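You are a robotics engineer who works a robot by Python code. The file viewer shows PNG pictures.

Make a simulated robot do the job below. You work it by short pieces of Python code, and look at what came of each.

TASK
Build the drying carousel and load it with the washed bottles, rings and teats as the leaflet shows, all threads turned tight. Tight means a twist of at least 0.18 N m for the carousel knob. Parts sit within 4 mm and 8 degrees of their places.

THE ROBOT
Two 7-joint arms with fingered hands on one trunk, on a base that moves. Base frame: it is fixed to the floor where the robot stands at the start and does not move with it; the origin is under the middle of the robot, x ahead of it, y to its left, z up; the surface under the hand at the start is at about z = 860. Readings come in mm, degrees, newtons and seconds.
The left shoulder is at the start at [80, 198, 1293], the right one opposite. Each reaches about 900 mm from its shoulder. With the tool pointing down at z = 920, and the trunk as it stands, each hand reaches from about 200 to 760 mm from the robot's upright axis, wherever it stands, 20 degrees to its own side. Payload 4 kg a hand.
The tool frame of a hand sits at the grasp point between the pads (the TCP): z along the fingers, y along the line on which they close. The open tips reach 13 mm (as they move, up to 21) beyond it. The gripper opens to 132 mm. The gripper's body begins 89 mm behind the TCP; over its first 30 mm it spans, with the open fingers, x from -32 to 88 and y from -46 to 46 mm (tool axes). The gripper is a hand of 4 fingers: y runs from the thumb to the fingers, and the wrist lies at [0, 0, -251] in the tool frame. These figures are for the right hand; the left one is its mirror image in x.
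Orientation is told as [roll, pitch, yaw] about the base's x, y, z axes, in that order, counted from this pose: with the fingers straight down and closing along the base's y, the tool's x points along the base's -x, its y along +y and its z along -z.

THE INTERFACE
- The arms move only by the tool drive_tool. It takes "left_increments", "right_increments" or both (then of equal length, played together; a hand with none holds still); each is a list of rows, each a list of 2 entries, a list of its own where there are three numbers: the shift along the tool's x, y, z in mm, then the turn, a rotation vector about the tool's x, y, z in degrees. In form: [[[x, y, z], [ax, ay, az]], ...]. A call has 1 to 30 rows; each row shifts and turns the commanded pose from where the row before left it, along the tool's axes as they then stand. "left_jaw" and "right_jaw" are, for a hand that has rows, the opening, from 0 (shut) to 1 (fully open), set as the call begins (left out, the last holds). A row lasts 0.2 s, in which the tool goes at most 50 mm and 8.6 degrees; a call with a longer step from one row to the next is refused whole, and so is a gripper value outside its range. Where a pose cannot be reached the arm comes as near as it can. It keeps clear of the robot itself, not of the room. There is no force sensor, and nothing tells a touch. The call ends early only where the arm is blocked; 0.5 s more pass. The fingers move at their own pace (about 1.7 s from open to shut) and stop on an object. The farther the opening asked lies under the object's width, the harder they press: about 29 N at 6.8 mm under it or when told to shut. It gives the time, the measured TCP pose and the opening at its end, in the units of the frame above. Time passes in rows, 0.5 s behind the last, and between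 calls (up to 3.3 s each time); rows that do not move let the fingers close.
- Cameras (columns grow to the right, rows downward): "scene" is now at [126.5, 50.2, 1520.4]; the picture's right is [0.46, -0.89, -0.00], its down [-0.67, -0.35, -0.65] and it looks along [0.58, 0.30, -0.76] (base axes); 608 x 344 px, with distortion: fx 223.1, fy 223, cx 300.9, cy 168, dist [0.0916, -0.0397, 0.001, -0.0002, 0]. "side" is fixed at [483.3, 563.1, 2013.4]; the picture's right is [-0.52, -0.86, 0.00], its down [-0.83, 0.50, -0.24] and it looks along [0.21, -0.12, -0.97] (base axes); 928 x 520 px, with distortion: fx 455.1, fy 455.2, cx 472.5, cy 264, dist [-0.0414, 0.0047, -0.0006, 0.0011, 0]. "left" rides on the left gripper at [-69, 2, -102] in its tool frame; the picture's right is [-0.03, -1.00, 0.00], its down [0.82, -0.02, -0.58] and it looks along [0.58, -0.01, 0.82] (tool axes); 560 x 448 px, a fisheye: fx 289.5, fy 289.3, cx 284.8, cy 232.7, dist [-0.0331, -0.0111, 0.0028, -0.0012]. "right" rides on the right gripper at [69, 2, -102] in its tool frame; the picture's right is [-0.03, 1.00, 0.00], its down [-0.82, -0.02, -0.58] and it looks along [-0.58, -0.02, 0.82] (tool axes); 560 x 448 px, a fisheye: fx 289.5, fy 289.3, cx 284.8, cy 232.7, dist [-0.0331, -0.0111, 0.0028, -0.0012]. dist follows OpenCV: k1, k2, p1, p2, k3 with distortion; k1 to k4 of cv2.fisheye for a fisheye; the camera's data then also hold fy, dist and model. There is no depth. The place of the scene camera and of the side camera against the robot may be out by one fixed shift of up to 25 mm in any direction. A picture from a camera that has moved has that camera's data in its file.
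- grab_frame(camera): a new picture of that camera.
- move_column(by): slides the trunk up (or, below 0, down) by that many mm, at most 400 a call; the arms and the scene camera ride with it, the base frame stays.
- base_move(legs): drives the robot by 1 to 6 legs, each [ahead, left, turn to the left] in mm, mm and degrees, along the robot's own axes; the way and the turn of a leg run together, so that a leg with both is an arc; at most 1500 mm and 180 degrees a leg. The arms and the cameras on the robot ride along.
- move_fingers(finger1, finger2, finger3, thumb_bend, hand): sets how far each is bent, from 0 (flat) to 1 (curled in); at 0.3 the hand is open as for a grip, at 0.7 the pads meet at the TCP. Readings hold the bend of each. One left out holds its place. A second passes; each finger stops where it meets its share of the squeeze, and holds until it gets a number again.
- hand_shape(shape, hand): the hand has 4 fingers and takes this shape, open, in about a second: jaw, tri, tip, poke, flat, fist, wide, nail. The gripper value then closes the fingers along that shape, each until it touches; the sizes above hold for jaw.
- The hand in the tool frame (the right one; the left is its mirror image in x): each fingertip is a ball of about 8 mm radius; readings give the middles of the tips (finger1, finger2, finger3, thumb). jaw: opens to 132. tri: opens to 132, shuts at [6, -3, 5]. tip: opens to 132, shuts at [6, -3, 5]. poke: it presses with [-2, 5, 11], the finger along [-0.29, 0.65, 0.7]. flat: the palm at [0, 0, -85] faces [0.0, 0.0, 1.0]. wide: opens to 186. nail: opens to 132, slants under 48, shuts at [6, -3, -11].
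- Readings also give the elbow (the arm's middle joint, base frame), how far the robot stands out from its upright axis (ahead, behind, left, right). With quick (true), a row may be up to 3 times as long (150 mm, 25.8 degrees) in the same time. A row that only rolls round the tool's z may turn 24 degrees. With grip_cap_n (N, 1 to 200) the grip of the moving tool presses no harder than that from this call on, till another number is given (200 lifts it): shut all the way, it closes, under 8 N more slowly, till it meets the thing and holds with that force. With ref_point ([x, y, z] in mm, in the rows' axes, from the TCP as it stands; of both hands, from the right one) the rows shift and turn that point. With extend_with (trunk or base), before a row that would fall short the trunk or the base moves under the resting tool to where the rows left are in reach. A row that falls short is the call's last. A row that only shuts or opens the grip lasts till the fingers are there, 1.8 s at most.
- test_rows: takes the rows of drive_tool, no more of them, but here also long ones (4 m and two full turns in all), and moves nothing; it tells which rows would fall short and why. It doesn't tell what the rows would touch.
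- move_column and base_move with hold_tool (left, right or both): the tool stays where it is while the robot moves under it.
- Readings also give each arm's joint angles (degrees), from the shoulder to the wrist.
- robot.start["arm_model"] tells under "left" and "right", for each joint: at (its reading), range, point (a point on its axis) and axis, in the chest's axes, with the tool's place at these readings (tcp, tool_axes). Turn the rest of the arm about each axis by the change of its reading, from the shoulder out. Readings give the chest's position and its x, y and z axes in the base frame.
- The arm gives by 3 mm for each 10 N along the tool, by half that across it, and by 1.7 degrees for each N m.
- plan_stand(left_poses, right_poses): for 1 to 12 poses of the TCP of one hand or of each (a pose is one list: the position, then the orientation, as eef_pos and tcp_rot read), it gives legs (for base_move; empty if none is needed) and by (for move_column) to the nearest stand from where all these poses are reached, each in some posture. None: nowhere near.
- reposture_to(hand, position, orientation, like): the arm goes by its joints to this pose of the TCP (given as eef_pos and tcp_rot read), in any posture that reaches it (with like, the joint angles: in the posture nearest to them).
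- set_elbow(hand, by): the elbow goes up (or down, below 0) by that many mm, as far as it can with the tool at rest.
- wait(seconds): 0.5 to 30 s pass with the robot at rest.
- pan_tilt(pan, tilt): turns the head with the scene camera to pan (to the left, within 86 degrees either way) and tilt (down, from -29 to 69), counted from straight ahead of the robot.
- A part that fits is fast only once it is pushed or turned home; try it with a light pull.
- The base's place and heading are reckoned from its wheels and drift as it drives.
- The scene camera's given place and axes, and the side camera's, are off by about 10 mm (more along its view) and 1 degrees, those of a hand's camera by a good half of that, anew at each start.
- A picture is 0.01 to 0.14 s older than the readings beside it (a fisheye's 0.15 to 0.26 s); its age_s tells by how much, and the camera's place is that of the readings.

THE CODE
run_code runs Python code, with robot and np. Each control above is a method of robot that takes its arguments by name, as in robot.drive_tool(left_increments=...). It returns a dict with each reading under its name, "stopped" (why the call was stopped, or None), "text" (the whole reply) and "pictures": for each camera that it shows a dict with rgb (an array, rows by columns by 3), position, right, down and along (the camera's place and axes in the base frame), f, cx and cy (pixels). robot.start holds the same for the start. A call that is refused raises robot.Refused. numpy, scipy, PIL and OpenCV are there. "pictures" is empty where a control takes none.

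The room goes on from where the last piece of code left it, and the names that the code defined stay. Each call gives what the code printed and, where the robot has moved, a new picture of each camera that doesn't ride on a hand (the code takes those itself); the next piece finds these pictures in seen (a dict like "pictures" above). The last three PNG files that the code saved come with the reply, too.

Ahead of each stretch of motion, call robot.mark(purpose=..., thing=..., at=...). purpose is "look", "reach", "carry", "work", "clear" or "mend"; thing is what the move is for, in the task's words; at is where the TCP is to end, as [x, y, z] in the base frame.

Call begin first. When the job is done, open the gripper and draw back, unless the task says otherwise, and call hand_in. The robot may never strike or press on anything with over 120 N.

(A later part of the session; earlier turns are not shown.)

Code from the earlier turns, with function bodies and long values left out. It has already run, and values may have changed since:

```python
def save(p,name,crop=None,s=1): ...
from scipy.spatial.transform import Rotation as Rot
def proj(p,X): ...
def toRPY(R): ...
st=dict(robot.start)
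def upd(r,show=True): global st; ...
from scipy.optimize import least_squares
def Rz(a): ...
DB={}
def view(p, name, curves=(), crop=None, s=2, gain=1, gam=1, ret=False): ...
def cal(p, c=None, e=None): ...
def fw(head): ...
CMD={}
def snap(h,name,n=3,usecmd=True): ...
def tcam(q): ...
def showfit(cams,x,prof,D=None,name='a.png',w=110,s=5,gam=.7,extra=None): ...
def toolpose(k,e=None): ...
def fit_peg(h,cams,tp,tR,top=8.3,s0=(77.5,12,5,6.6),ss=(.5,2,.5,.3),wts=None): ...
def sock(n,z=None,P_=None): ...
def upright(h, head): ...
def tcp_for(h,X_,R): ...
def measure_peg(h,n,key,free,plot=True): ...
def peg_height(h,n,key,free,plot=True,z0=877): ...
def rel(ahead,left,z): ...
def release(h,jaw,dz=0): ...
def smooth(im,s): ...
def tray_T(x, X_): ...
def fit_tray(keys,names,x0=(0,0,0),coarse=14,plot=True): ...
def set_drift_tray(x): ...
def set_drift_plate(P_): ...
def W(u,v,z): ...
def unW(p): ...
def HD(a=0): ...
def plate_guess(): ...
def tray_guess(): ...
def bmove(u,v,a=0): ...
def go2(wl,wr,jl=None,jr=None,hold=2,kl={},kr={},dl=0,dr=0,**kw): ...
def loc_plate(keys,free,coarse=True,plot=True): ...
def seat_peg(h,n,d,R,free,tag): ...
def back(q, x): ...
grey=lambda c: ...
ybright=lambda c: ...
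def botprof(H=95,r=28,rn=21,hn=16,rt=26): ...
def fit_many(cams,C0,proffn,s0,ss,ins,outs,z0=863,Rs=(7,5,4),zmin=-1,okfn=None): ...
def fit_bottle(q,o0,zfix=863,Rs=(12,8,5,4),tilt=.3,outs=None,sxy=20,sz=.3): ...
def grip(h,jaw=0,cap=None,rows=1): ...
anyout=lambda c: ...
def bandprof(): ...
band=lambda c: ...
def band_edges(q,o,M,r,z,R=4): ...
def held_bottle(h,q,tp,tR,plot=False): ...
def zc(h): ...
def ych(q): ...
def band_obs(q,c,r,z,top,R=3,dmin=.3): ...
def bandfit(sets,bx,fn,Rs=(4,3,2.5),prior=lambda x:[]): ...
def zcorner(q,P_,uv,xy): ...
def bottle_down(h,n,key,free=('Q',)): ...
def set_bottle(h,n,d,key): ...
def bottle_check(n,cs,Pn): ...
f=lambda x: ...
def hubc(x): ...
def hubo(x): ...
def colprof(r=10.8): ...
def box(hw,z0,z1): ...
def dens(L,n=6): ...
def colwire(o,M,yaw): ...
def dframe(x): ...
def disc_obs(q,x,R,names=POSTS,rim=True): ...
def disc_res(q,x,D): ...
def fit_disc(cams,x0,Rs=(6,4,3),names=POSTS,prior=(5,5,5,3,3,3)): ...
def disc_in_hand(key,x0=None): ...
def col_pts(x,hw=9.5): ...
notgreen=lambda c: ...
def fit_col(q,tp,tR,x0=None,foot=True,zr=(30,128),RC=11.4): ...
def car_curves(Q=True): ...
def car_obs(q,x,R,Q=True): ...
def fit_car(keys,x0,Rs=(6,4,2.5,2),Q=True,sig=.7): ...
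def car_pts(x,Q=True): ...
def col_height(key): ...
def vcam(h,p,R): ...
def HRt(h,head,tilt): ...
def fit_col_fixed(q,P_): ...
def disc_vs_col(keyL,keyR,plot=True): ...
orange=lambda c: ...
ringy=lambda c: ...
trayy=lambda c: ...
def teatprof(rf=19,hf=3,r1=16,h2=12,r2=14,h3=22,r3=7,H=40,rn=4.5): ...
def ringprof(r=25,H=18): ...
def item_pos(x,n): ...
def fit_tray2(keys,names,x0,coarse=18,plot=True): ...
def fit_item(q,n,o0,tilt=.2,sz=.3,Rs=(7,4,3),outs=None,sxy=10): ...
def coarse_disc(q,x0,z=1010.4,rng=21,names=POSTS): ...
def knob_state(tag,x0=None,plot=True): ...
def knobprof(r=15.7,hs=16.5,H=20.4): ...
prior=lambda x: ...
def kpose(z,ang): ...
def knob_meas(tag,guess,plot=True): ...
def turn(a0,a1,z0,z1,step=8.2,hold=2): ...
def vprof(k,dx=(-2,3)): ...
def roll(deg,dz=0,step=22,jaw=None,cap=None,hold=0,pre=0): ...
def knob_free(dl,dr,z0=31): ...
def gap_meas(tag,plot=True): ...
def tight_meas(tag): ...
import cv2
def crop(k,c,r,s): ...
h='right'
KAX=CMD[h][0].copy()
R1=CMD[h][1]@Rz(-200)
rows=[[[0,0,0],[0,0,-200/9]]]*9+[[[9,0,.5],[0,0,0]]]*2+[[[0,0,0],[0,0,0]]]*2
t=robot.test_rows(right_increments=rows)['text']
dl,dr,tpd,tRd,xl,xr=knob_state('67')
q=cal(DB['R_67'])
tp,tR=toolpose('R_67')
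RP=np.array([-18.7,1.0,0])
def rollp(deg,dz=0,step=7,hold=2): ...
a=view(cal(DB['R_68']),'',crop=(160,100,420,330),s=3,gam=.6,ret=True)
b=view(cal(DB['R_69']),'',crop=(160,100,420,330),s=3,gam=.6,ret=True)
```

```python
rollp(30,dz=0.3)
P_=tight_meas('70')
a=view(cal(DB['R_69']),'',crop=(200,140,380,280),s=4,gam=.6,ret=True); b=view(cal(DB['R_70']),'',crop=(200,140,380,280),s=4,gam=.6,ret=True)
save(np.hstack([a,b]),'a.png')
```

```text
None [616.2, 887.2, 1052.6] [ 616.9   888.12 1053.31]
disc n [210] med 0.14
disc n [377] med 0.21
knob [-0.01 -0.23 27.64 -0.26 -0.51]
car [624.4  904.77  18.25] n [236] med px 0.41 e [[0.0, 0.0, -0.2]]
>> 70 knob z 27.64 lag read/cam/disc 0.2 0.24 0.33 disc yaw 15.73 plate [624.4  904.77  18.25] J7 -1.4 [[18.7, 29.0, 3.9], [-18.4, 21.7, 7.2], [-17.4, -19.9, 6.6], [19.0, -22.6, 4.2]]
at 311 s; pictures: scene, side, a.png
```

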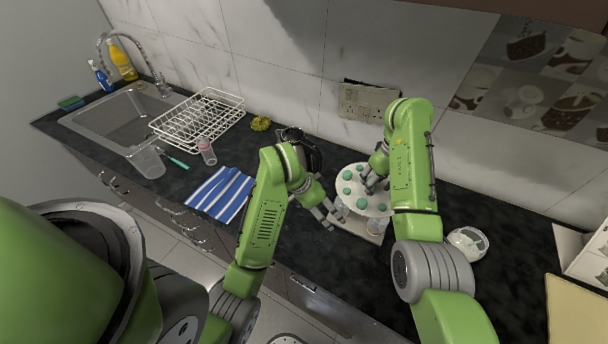

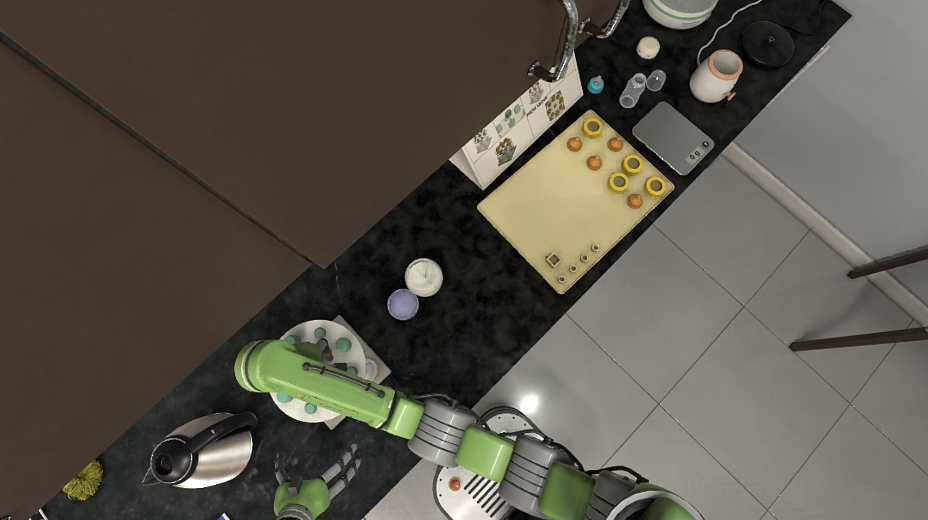

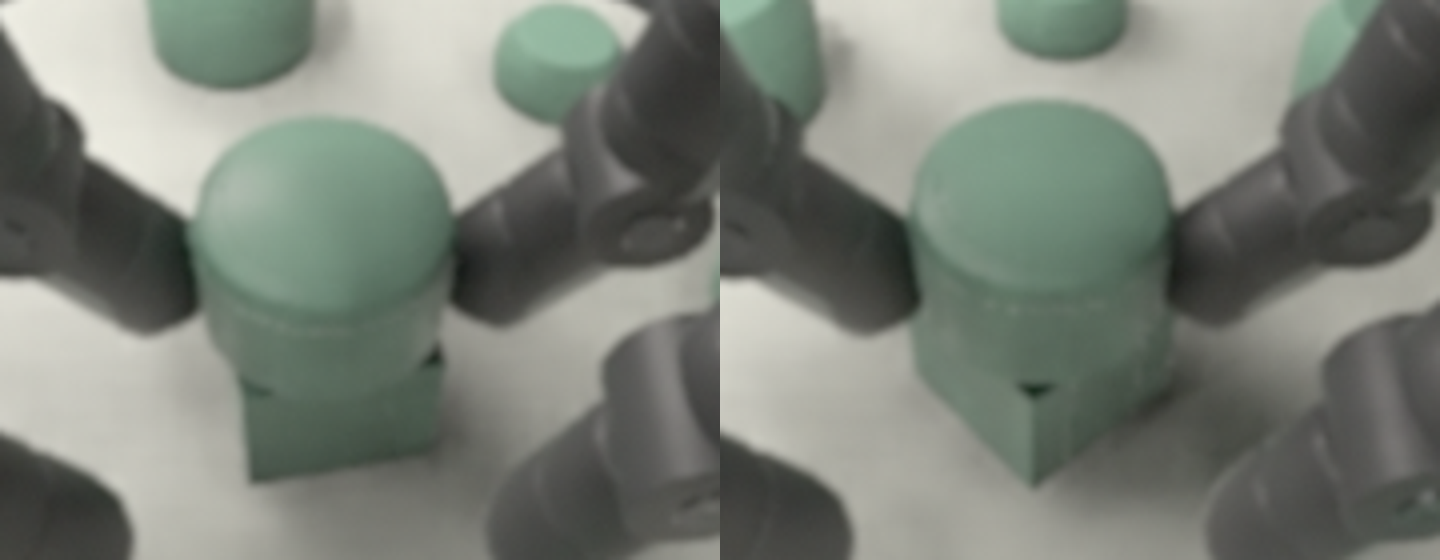

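```python
def shift(k0,k1,c,r=12):
    A=DB[k0]['rgb'].mean(2).astype(np.float32); B=DB[k1]['rgb'].mean(2).astype(np.float32)
    x,y=int(c[0]),int(c[1]); T=A[y-r:y+r+1,x-r:x+r+1]
    M=np.array([[1,0,x-r],[0,1,y-r]],np.float32)
    try: cc,M=cv2.findTransformECC(T,B,M,cv2.MOTION_TRANSLATION,(3,100,1e-5),None,1)
    except Exception: return np.array([np.nan,np.nan])
    return M[:,2]-[x-r,y-r]
U=lambda x,y:(559-x,447-y)
pts={'plateL':U(178,264),'plateR':U(378,290),'plateF':U(246,367),'postL':U(202,170),'postS':U(254,195),'postR':U(328,183),'postB':U(333,152),'kettle':U(30,365),'sock':U(155,108),'lid':U(392,235),'cntr':U(135,410),'tray':U(525,210)}
ks=['L_61','L_62b','L_66','L_67','L_68','L_69','L_70']
print(' '*8,ks)
for n,c in pts.items(): print(n.ljust(8),'  '.join('%5.2f,%5.2f'%tuple(-shift('L_68',k,c,9 if n.startswith('p') else 14)) for k in ks))
for n,c in {'f2':U(196+40,100+102),'f3':U(160+178,100+102),'f1':U(200,265),'th':U(350,262)}.items():
    print(n,'  '.join('%5.2f,%5.2f'%tuple(-shift('R_68',k,c,14)) for k in ['R_69','R_70']))
view(cal(DB['L_70']),'a.png',s=2)
```

```text
['L_61', 'L_62b', 'L_66', 'L_67', 'L_68', 'L_69', 'L_70']
plateL    0.39,-0.64   0.32,-0.50  -0.09, 0.02  -0.02, 0.02  -0.00,-0.00   0.01, 0.01  -0.13,-0.16
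plateR    0.21,-0.22   0.24,-0.01  -0.56,-0.14   0.27, 0.02  -0.00,-0.00   0.25,-0.00   0.25,-0.00
plateF   -0.18,-0.99  -0.34,-0.50  -0.31,-0.36   0.22, 0.32  -0.00,-0.00   0.23,-0.15   0.11, 0.05
postL     1.00,-0.22   0.23,-0.55  -0.31, 0.36   0.19,-0.09  -0.00,-0.00   0.28,-0.22  -0.55,-0.46
postS     1.00,-0.78  -0.33,-0.36  -0.21, 0.25   0.20,-0.02  -0.00,-0.00  -0.14,-0.07  -1.09,-0.35
postR    -0.79, 0.28  -1.24,-0.05  -2.06, 0.41  -0.02, 0.25  -0.00,-0.00  -0.37,-0.02  -1.46,-0.10
postB    -2.43, 0.14  -1.60, 0.36  -3.98,-6.28   0.29, 0.47  -0.00,-0.00   2.08, 0.36  -3.37,-4.79
kettle    0.15,-0.16  -0.13, 0.19   0.22,-0.26  -0.25, 0.21  -0.00,-0.00   0.16,-0.20   0.01,-0.12
sock      0.13,-0.12   0.08,-0.17   0.05, 0.30  -0.02,-0.12  -0.00,-0.00   0.08,-0.04   0.08,-0.17
lid       0.31,-0.08   0.28,-0.09  -0.15,-0.09   0.22, 0.02  -0.00,-0.00   0.19, 0.02   0.25,-0.10
cntr      0.35,-0.14   0.14, 0.23  -0.07,-0.42  -0.04, 0.23  -0.00,-0.00   0.32,-0.18   0.08,-0.06
tray      0.11, 0.04   0.14, 0.02  -0.24,-0.09   0.07, 0.02  -0.00,-0.00   0.05, 0.04   0.11,-0.11
f2 -0.65,-0.47  -1.50,-1.37
f3 -1.56, 0.11  -2.90, 1.21
f1 -0.45,-0.19  -0.38,-0.39
th -0.38,-0.06  -0.12, 1.40
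at 311 s; pictures: a.png
```

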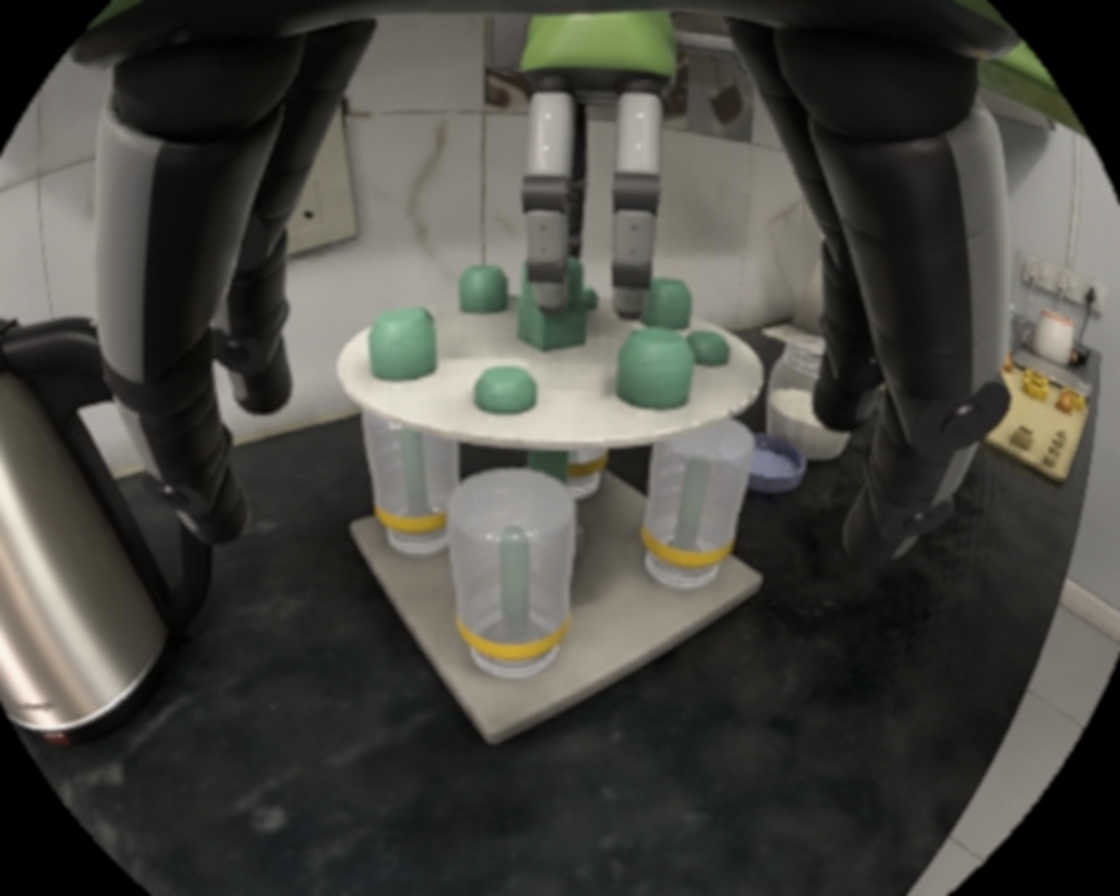

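```python
RP=np.array([-19.5,0.8,0])
rollp(35,dz=0.3,hold=1)
P_=tight_meas('71')
ks=['L_68','L_69','L_70','L_71']
for n,c in pts.items(): print(n.ljust(8),'  '.join('%5.2f,%5.2f'%tuple(-shift('L_68',k,c,9 if n.startswith('p') else 14)) for k in ks))
ims=[view(cal(DB['R_'+t]),'',crop=(200,140,380,280),s=4,gam=.6,ret=True) for t in ('68','69','70','71')]
save(np.vstack([np.hstack(ims[:2]),np.hstack(ims[2:])]),'a.png')
```

```text
None [606.5, 896.3, 1051.9] [ 607.88  895.63 1053.01]
disc n [205] med 0.15
disc n [434] med 0.2
knob [-0.54 -0.3  28.15  0.53 -0.83]
car [624.48 904.35  18.22] n [228] med px 0.41 e [[0.0, 0.0, -0.2]]
>> 71 knob z 28.15 lag read/cam/disc 0.4 0.3 0.6 disc yaw 15.34 plate [624.48 904.35  18.22] J7 37.3 [[18.7, 29.0, 3.9], [-18.3, 20.9, 6.9], [-17.4, -20.9, 7.0], [19.0, -22.6, 4.2]]
plateL   -0.00,-0.00   0.01, 0.01  -0.13,-0.16   0.49,-0.07
plateR   -0.00,-0.00   0.25,-0.00   0.25,-0.00   0.80,-0.08
plateF   -0.00,-0.00   0.23,-0.15   0.11, 0.05   0.98, 0.37
postL    -0.00,-0.00   0.28,-0.22  -0.55,-0.46   0.00,-0.08
postS    -0.00,-0.00  -0.14,-0.07  -1.09,-0.35  -0.32, 0.07
postR    -0.00,-0.00  -0.37,-0.02  -1.46,-0.10  -1.17, 0.18
postB    -0.00,-0.00   2.08, 0.36  -3.37,-4.79   2.19, 0.12
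kettle   -0.00,-0.00   0.16,-0.20   0.01,-0.12   0.07, 0.20
sock     -0.00,-0.00   0.08,-0.04   0.08,-0.17   0.30,-0.31
lid      -0.00,-0.00   0.19, 0.02   0.25,-0.10   0.92,-0.17
cntr     -0.00,-0.00   0.32,-0.18   0.08,-0.06   0.65, 0.29
tray     -0.00,-0.00   0.05, 0.04   0.11,-0.11   0.36, 0.03
at 312 s; pictures: scene, side, a.png
```

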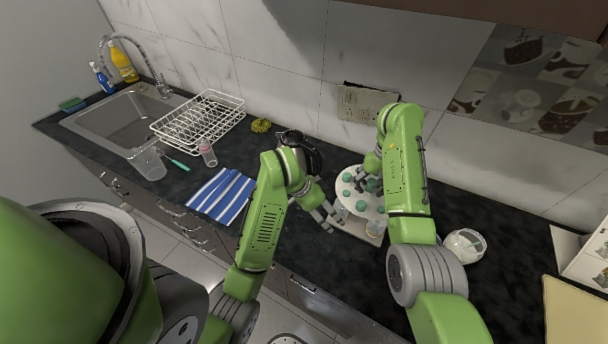

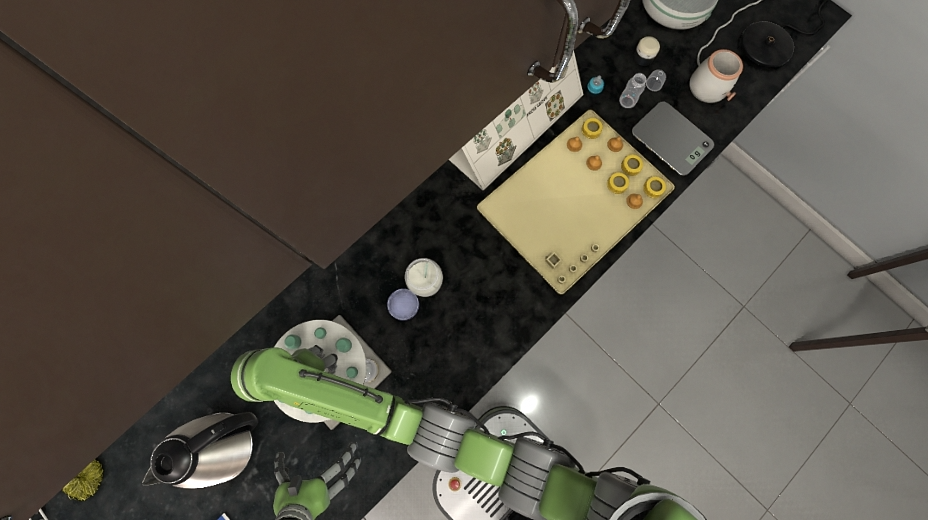

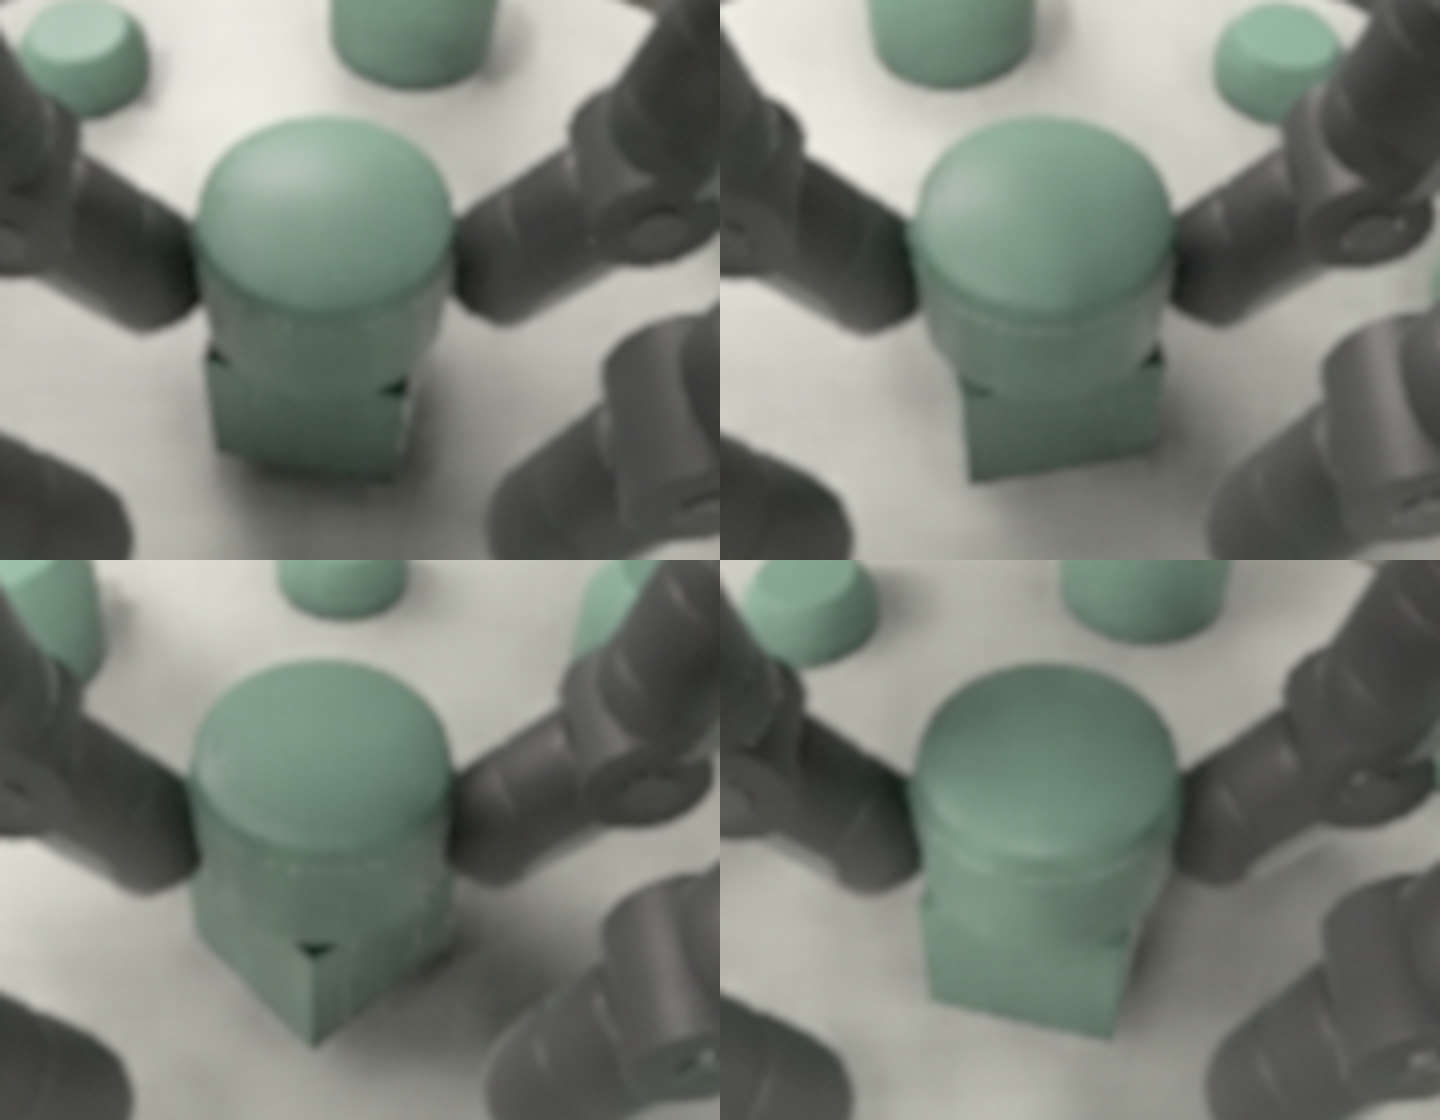

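```python
dl,dr,tp0,tRd,xl,xr=knob_state('72'); print('before',tp0,st['right_eef_pos'],CMD['right'][0],st['right_fingertips'],st['chest position'],st['left_eef_pos'])
p,R=CMD['right']
upd(robot.drive_tool(right_increments=[[[0,0,2.0],[0,0,0]]]*3+[[[0,0,1.0],[0,0,0]]]+[[[0,0,0],[0,0,0]]]*1)); CMD['right']=(p+R[:,2]*7,R)
dl,dr,tp1,tRd,xl1,xr=knob_state('73'); print('after',tp1,st['right_eef_pos'],CMD['right'][0],st['right_fingertips'],st['chest position'],st['left_eef_pos'],st['stopped'])
print(xl,xl1)
ims=[view(cal(DB['R_'+t]),'',crop=(200,140,380,280),s=4,gam=.6,ret=True) for t in ('72','73')]
ims2=[view(cal(DB['L_'+t]),'',crop=(230,100,350,194),s=6,gam=.6,ret=True) for t in ('72','73')]
save(np.vstack([np.hstack(ims),np.hstack(ims2)]),'a.png')
```

```text
disc n [207] med 0.15
disc n [433] med 0.19
before [-18.6   -5.81  40.52] [606.5, 896.3, 1051.9] [ 607.88  895.63 1053.01] [[18.7, 29.0, 3.9], [-18.3, 20.9, 6.9], [-17.4, -20.9, 7.0], [19.0, -22.6, 4.2]] [55.3, 667.3, 1380.2] [448.7, 959.4, 1053.8]
disc n [191] med 0.16
disc n [424] med 0.19
after [-18.8   -5.87  39.01] [606.7, 895.3, 1048.9] [ 607.88  895.63 1046.01] [[18.7, 29.0, 3.9], [-18.3, 20.9, 6.9], [-17.4, -20.9, 7.0], [19.0, -22.6, 4.2]] [52.2, 667.2, 1381.3] [448.1, 959.2, 1053.9] None
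[ 622.27  904.74 1011.85    0.35   -0.08   15.34] [ 623.37  905.23 1011.05    0.28    0.01   15.27]
at 313 s; pictures: scene, side, a.png
```

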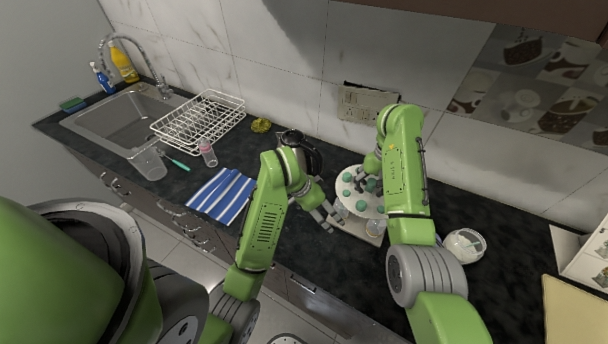

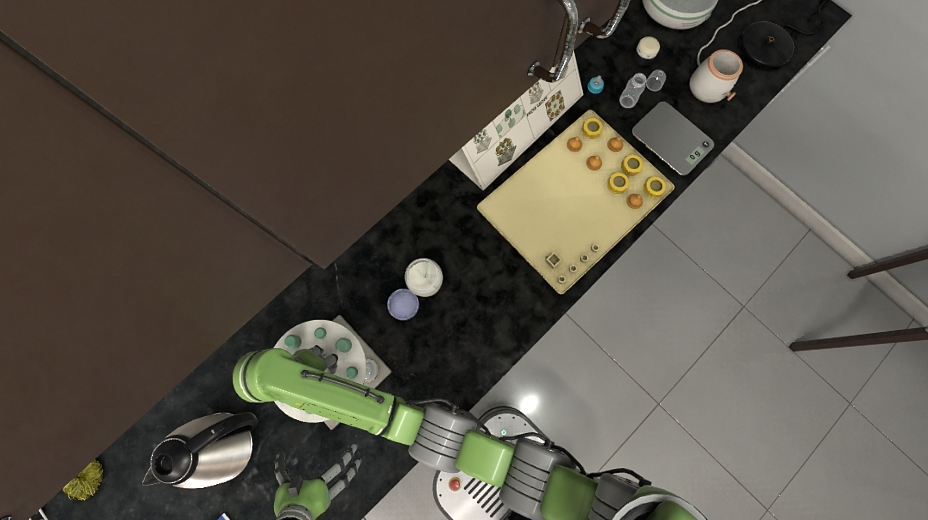

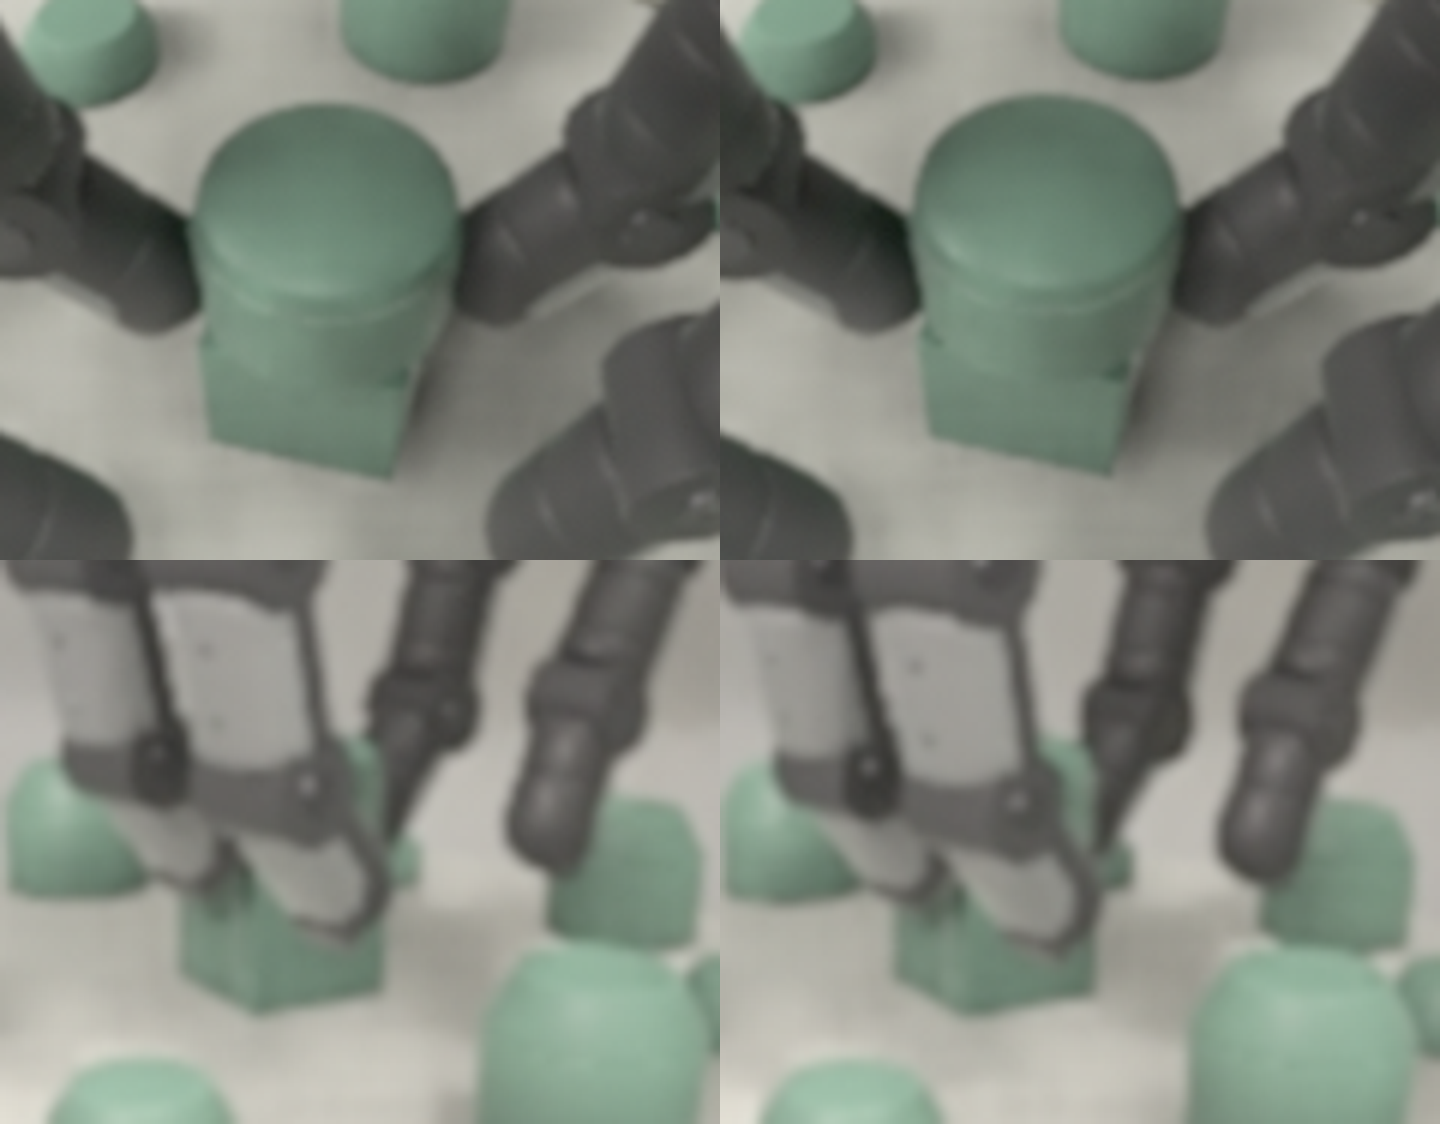

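```python
p,R=CMD['right']
upd(robot.drive_tool(right_increments=[[[0,0,-2.5],[0,0,0]]]*2+[[[0,0,0],[0,0,0]]]*3,right_jaw=0.08,grip_cap_n=30)); CMD['right']=(p-R[:,2]*5,R)
print(st['right_fingertips'],st['right_grip_width'],st['right_shape'],st['right_eef_pos'])
P_=tight_meas('74')
ims=[view(cal(DB['R_'+t]),'',crop=(190,140,390,300),s=4,gam=.6,ret=True) for t in ('72','74')]
save(np.hstack(ims),'a.png')
```

```text
[[17.9, 5.3, -1.0], [-18.7, 21.3, 6.1], [-18.5, -18.8, 6.7], [18.6, -5.3, -0.2]] 17.1 jaw [606.6, 895.9, 1048.4]
disc n [197] med 0.13
disc n [428] med 0.2
knob [-0.59 -0.36 28.14 -0.13 -0.43]
car [624.79 905.26  18.35] n [233] med px 0.4 e [[0.0, 0.0, -0.3]]
>> 74 knob z 28.14 lag read/cam/disc 0.2 0.2 0.28 disc yaw 15.3 plate [624.79 905.26  18.35] J7 37.7 [[17.9, 5.3, -1.0], [-18.7, 21.3, 6.1], [-18.5, -18.8, 6.7], [18.6, -5.3, -0.2]]
at 316 s; pictures: scene, side, a.png
```

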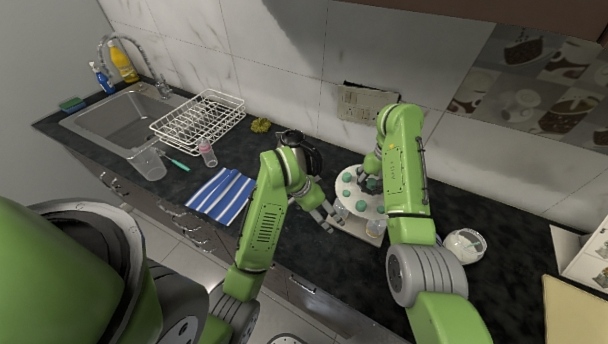

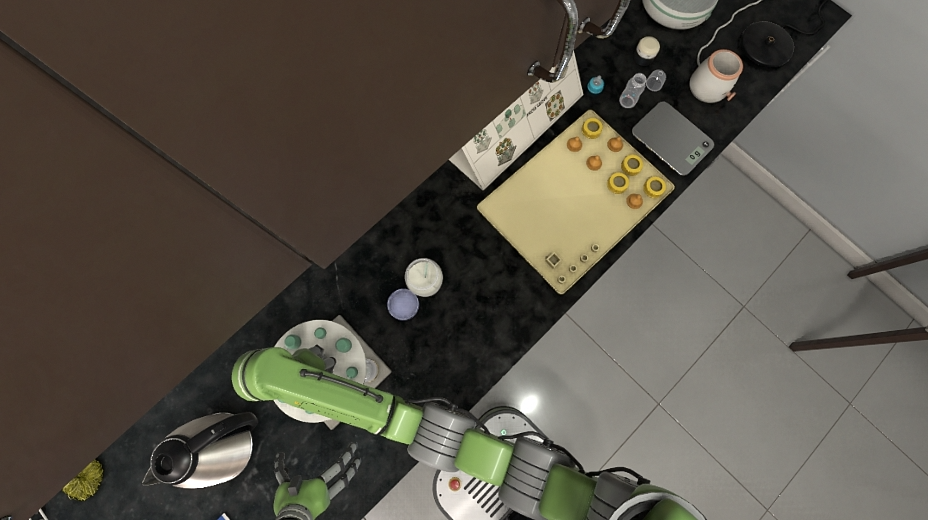

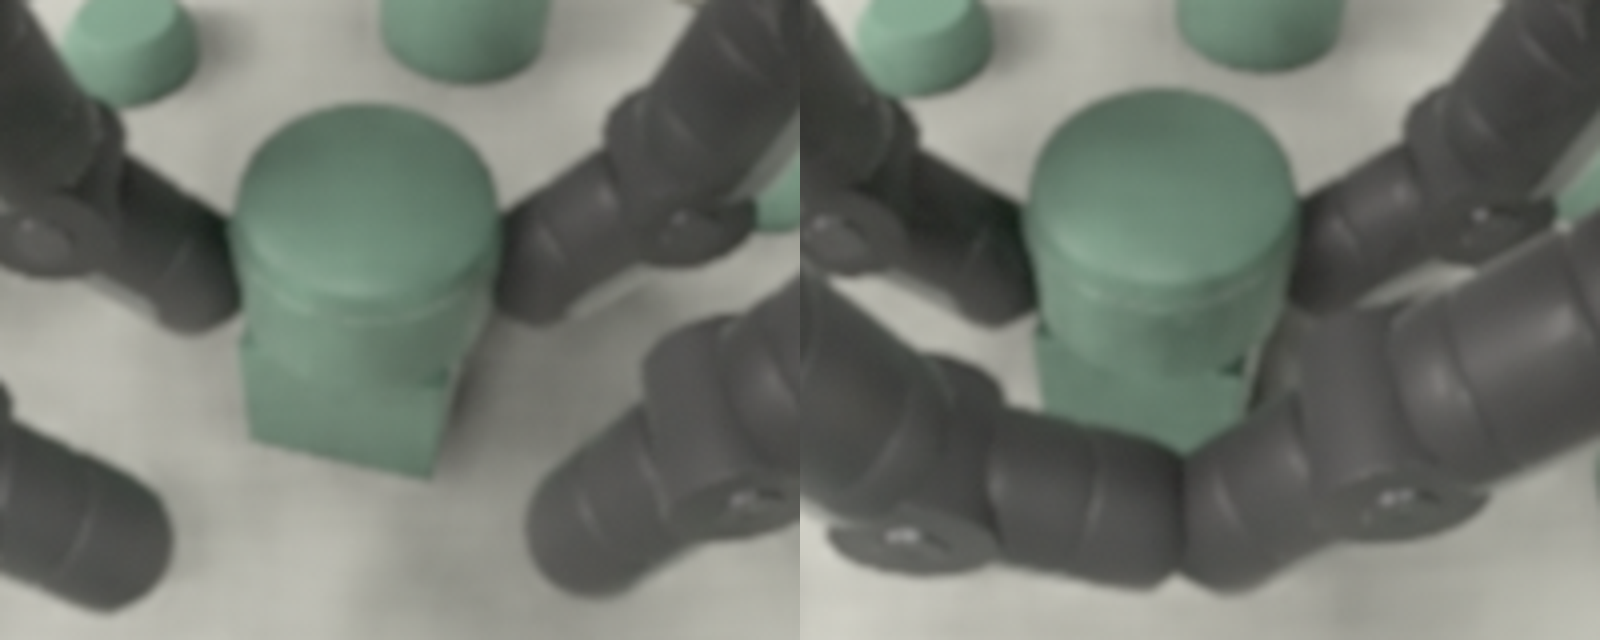

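```python
RP=np.array([-19.3,1.0,0])
rollp(25,dz=2.0,hold=1)
P_=tight_meas('75')
ks=['L_68','L_71','L_74','L_75']
for n,c in pts.items(): print(n.ljust(8),'  '.join('%5.2f,%5.2f'%tuple(-shift('L_68',k,c,9 if n.startswith('p') else 14)) for k in ks))
ims=[view(cal(DB['R_'+t]),'',crop=(190,140,390,300),s=4,gam=.6,ret=True) for t in ('74','75')]
save(np.hstack(ims),'a.png')
```

```text
None [603.2, 903.2, 1048.8] [ 604.9   903.44 1049.01]
disc n [195] med 0.14
disc n [419] med 0.22
knob [-0.42  0.07 27.96 -0.52 -0.51]
car [624.97 905.37  18.34] n [233] med px 0.43 e [[0.0, 0.0, -0.2]]
>> 75 knob z 27.96 lag read/cam/disc 0.7 0.74 0.74 disc yaw 14.37 plate [624.97 905.37  18.34] J7 62.7 [[17.9, 5.3, -1.0], [-18.7, 21.3, 6.1], [-17.7, -19.9, 5.6], [18.6, -5.3, -0.2]]
plateL   -0.00,-0.00   0.49,-0.07   0.03,-0.02  -0.06,-0.04
plateR   -0.00,-0.00   0.80,-0.08   0.30,-0.03   0.12,-0.18
plateF   -0.00,-0.00   0.98, 0.37   0.27, 0.13  -0.05,-0.02
postL    -0.00,-0.00   0.00,-0.08  -0.91,-0.15  -1.46,-0.15
postS    -0.00,-0.00  -0.32, 0.07  -1.16, 0.01  -3.98, 0.01
postR    -0.00,-0.00  -1.17, 0.18  -2.78,-0.04  -4.63, 0.89
postB    -0.00,-0.00   2.19, 0.12   0.64,-0.72  -0.92, 0.42
kettle   -0.00,-0.00   0.07, 0.20   0.05, 0.02   0.01,-0.12
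sock     -0.00,-0.00   0.30,-0.31   0.10,-0.06   0.10,-0.01
lid      -0.00,-0.00   0.92,-0.17   0.25,-0.05   0.05,-0.15
cntr     -0.00,-0.00   0.65, 0.29   0.18, 0.07   0.07,-0.09
tray     -0.00,-0.00   0.36, 0.03   0.12,-0.06   0.06,-0.11
at 320 s; pictures: scene, side, a.png
```

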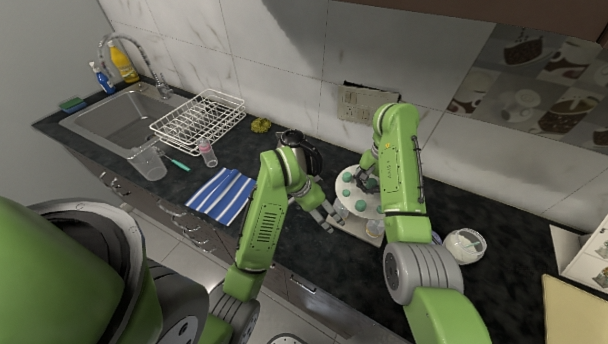

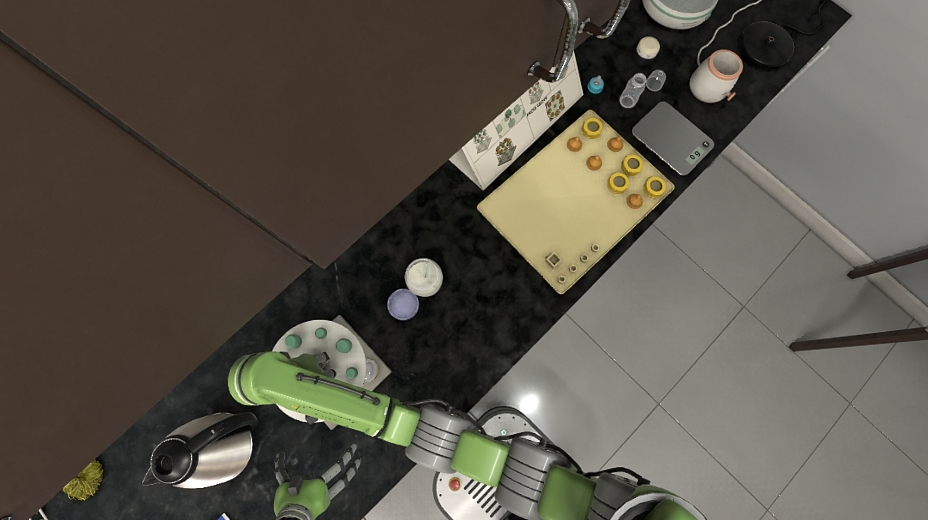

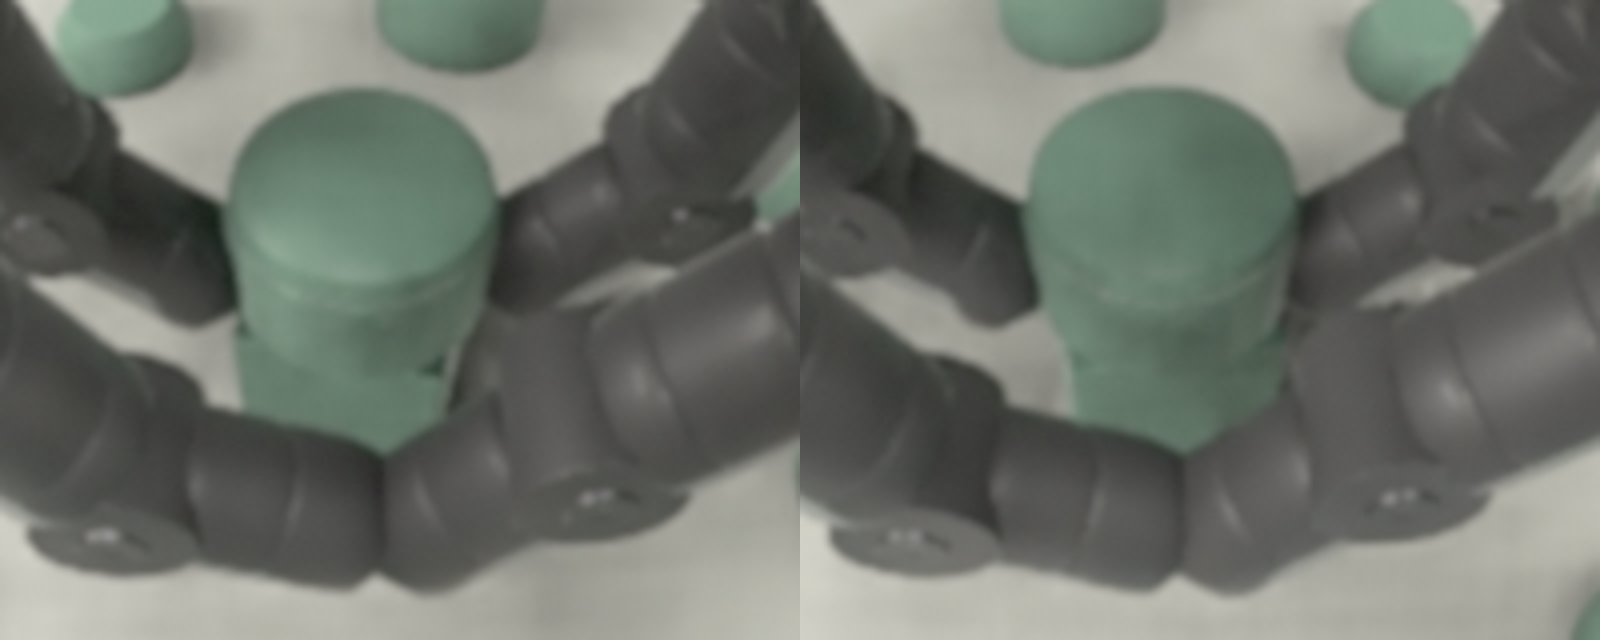

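```python
robot.mark(purpose='clear',thing='carousel knob',at=CMD['right'][0].round(1).tolist())
snap('right','R_75b',n=4,usecmd=False)
release('right',0.36)
print(st['right_fingertips'],st['right_tcp_rot'],st['right_eef_pos'])
P_=tight_meas('76'); snap('right','R_76b',n=4,usecmd=False)
save(np.hstack([DB['R_75b']['rgb'],DB['R_76b']['rgb']]),'a.png',s=1.6)
```

```text
[[18.7, 31.0, 5.9], [-18.6, 32.5, 4.8], [-17.2, -32.3, 4.7], [18.6, -31.8, 4.7]] [-0.3, -0.1, 5.7] [604.5, 904.6, 1047.0]
disc n [170] med 0.16
disc n [425] med 0.19
knob [-0.47  0.23 28.09 -0.26 -0.52]
car [624.8  905.    18.35] n [231] med px 0.39 e [[0.0, 0.0, -0.3]]
>> 76 knob z 28.09 lag read/cam/disc 0.3 0.42 0.4 disc yaw 14.5 plate [624.8  905.    18.35] J7 63.3 [[18.7, 31.0, 5.9], [-18.6, 32.5, 4.8], [-17.2, -32.3, 4.7], [18.6, -31.8, 4.7]]
at 322 s; pictures: scene, side, a.png
```

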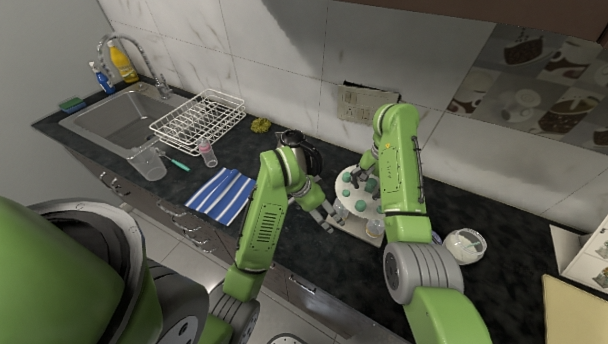

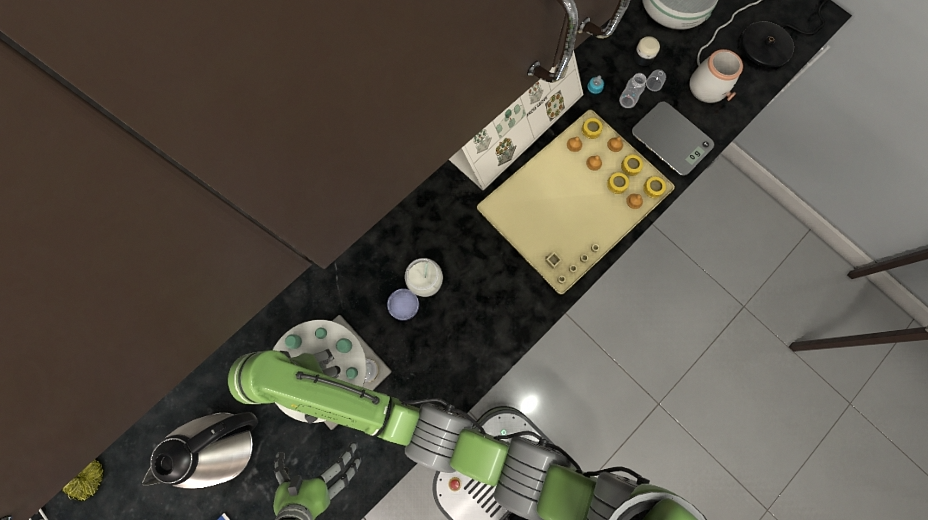

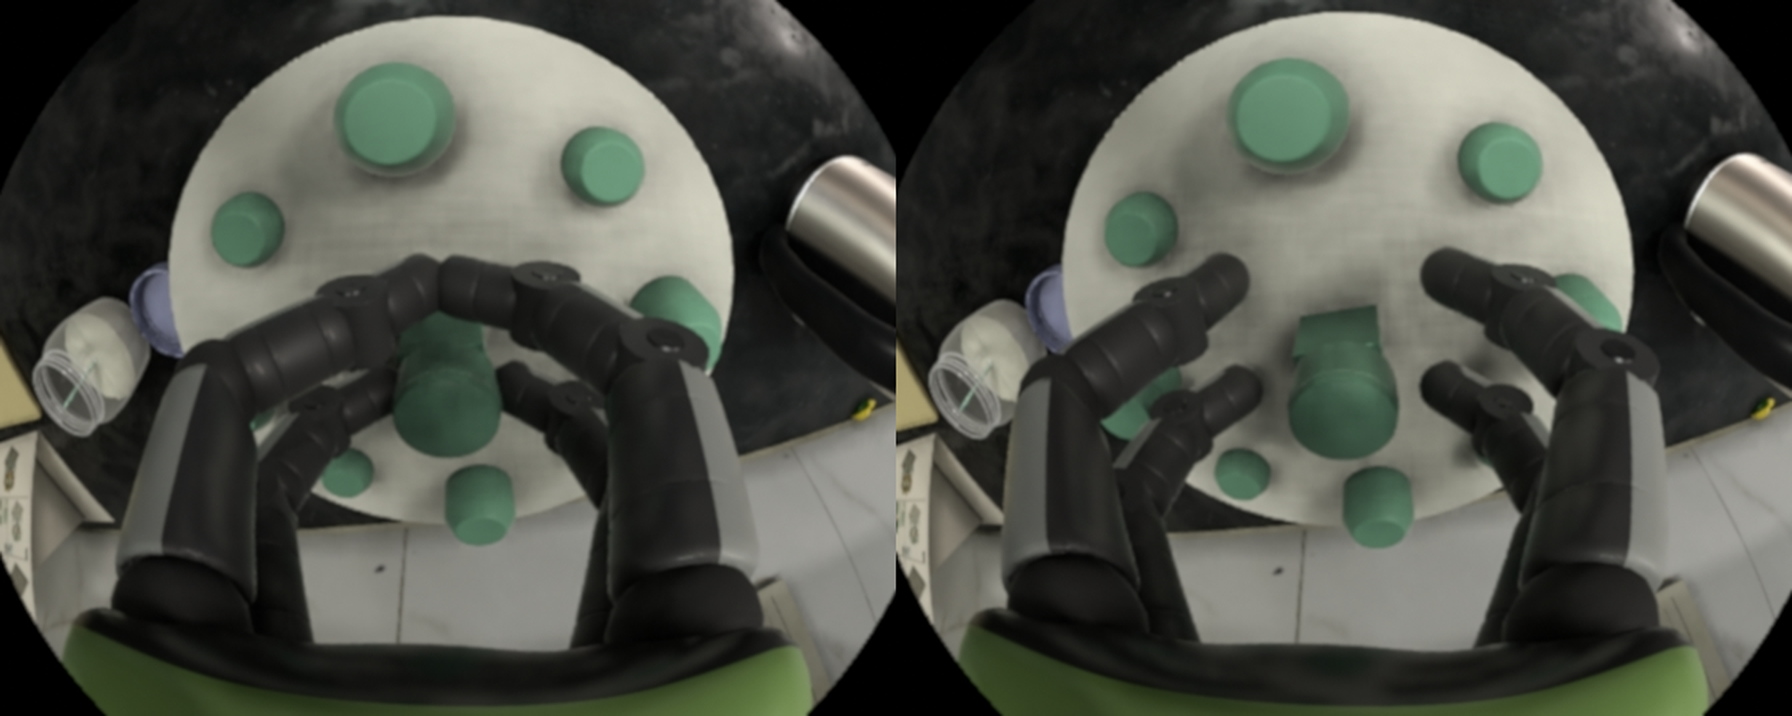

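```python
q=cal(DB['R_75b'])
def ray(q,uv):
    K=np.array([[q['f'],0,q['cx']],[0,q.get('fy',q['f']),q['cy']],[0,0,1.]])
    xy=cv2.fisheye.undistortPoints(np.array(uv,float).reshape(1,1,2),K,np.array(q['dist'],float)).ravel()
    d=q['along']+xy[0]*q['right']+xy[1]*q['down']; return d/np.linalg.norm(d)
F=[((845,165),865),((795,225),865),((790,35),860),((865,408),865),((380,568),None),((403,530),860),((75,400),960),((100,310),865),((145,280),870),((108,520),860),((35,425),863),((790,582),None),((25,480),None),((240,88),860),((400,620),None),((770,250),900)]
X=[];M=[];nrm=fw(HD()); 
wl=q['position']+ray(q,(403/1.6,530/1.6))*(860-q['position'][2])/ray(q,(403/1.6,530/1.6))[2]
for (c,z) in F:
    c=(int(c[0]/1.6),int(c[1]/1.6)); d=ray(q,c)
    t=(z-q['position'][2])/d[2] if z else min(((wl-q['position'])@nrm)/(d@nrm),650)
    s=shift('R_75b','R_76b',c,10 if c[0]>10 else 8); print(c,round(t),s.round(2))
    if np.isfinite(s).all(): X.append(q['position']+t*d); M.append(np.array(c)+s)
X=np.array(X);M=np.array(M); tp,tR=toolpose('R_75b')
def camm(e):
    Rr=Rot.from_rotvec(e[3:],degrees=True).as_matrix(); g=dict(q); g['position']=tp+e[:3]+Rr@(q['position']-tp)
    for a in('right','down','along'): g[a]=Rr@q[a]
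    return g
so=least_squares(lambda e:(proj(camm(e),X)-M).ravel(),np.zeros(6),loss='soft_l1',f_scale=.2)
J=so.jac; print(so.x.round(3),np.median(abs(so.fun)).round(2),(np.sqrt(np.diag(np.linalg.inv(J.T@J)))*.15).round(3))
print('torque',abs(so.x[5])/1.7)
```

```text
(528, 103) 428 [ 1.24 -1.56]
(496, 140) 397 [ 1.66 -1.31]
(493, 21) 391 [ 0.07 -0.51]
(540, 255) 635 [ 1.96 -0.58]
(237, 355) 505 [1.45 1.36]
(251, 331) 522 [0.93 1.69]
(46, 250) 388 [0.04 1.74]
(62, 193) 454 [0.   1.47]
(90, 175) 395 [-0.11  1.29]
(67, 325) 798 [-0.32  0.92]
(21, 265) 713 [0.45 1.81]
(493, 363) 480 [2.89 0.17]
(15, 300) 650 [0.75 1.76]
(150, 55) 326 [-2.72 -0.42]
(250, 387) 468 [1.5  2.55]
(481, 156) 342 [ 1.59 -1.13]
[ 1.48 -0.01 -1.94 -0.08  0.23 -0.38] 0.13 [0.19 0.22 0.15 0.03 0.05 0.02]
torque 0.2255714769945094
at 322 s; pictures: none, as the robot has not moved
```

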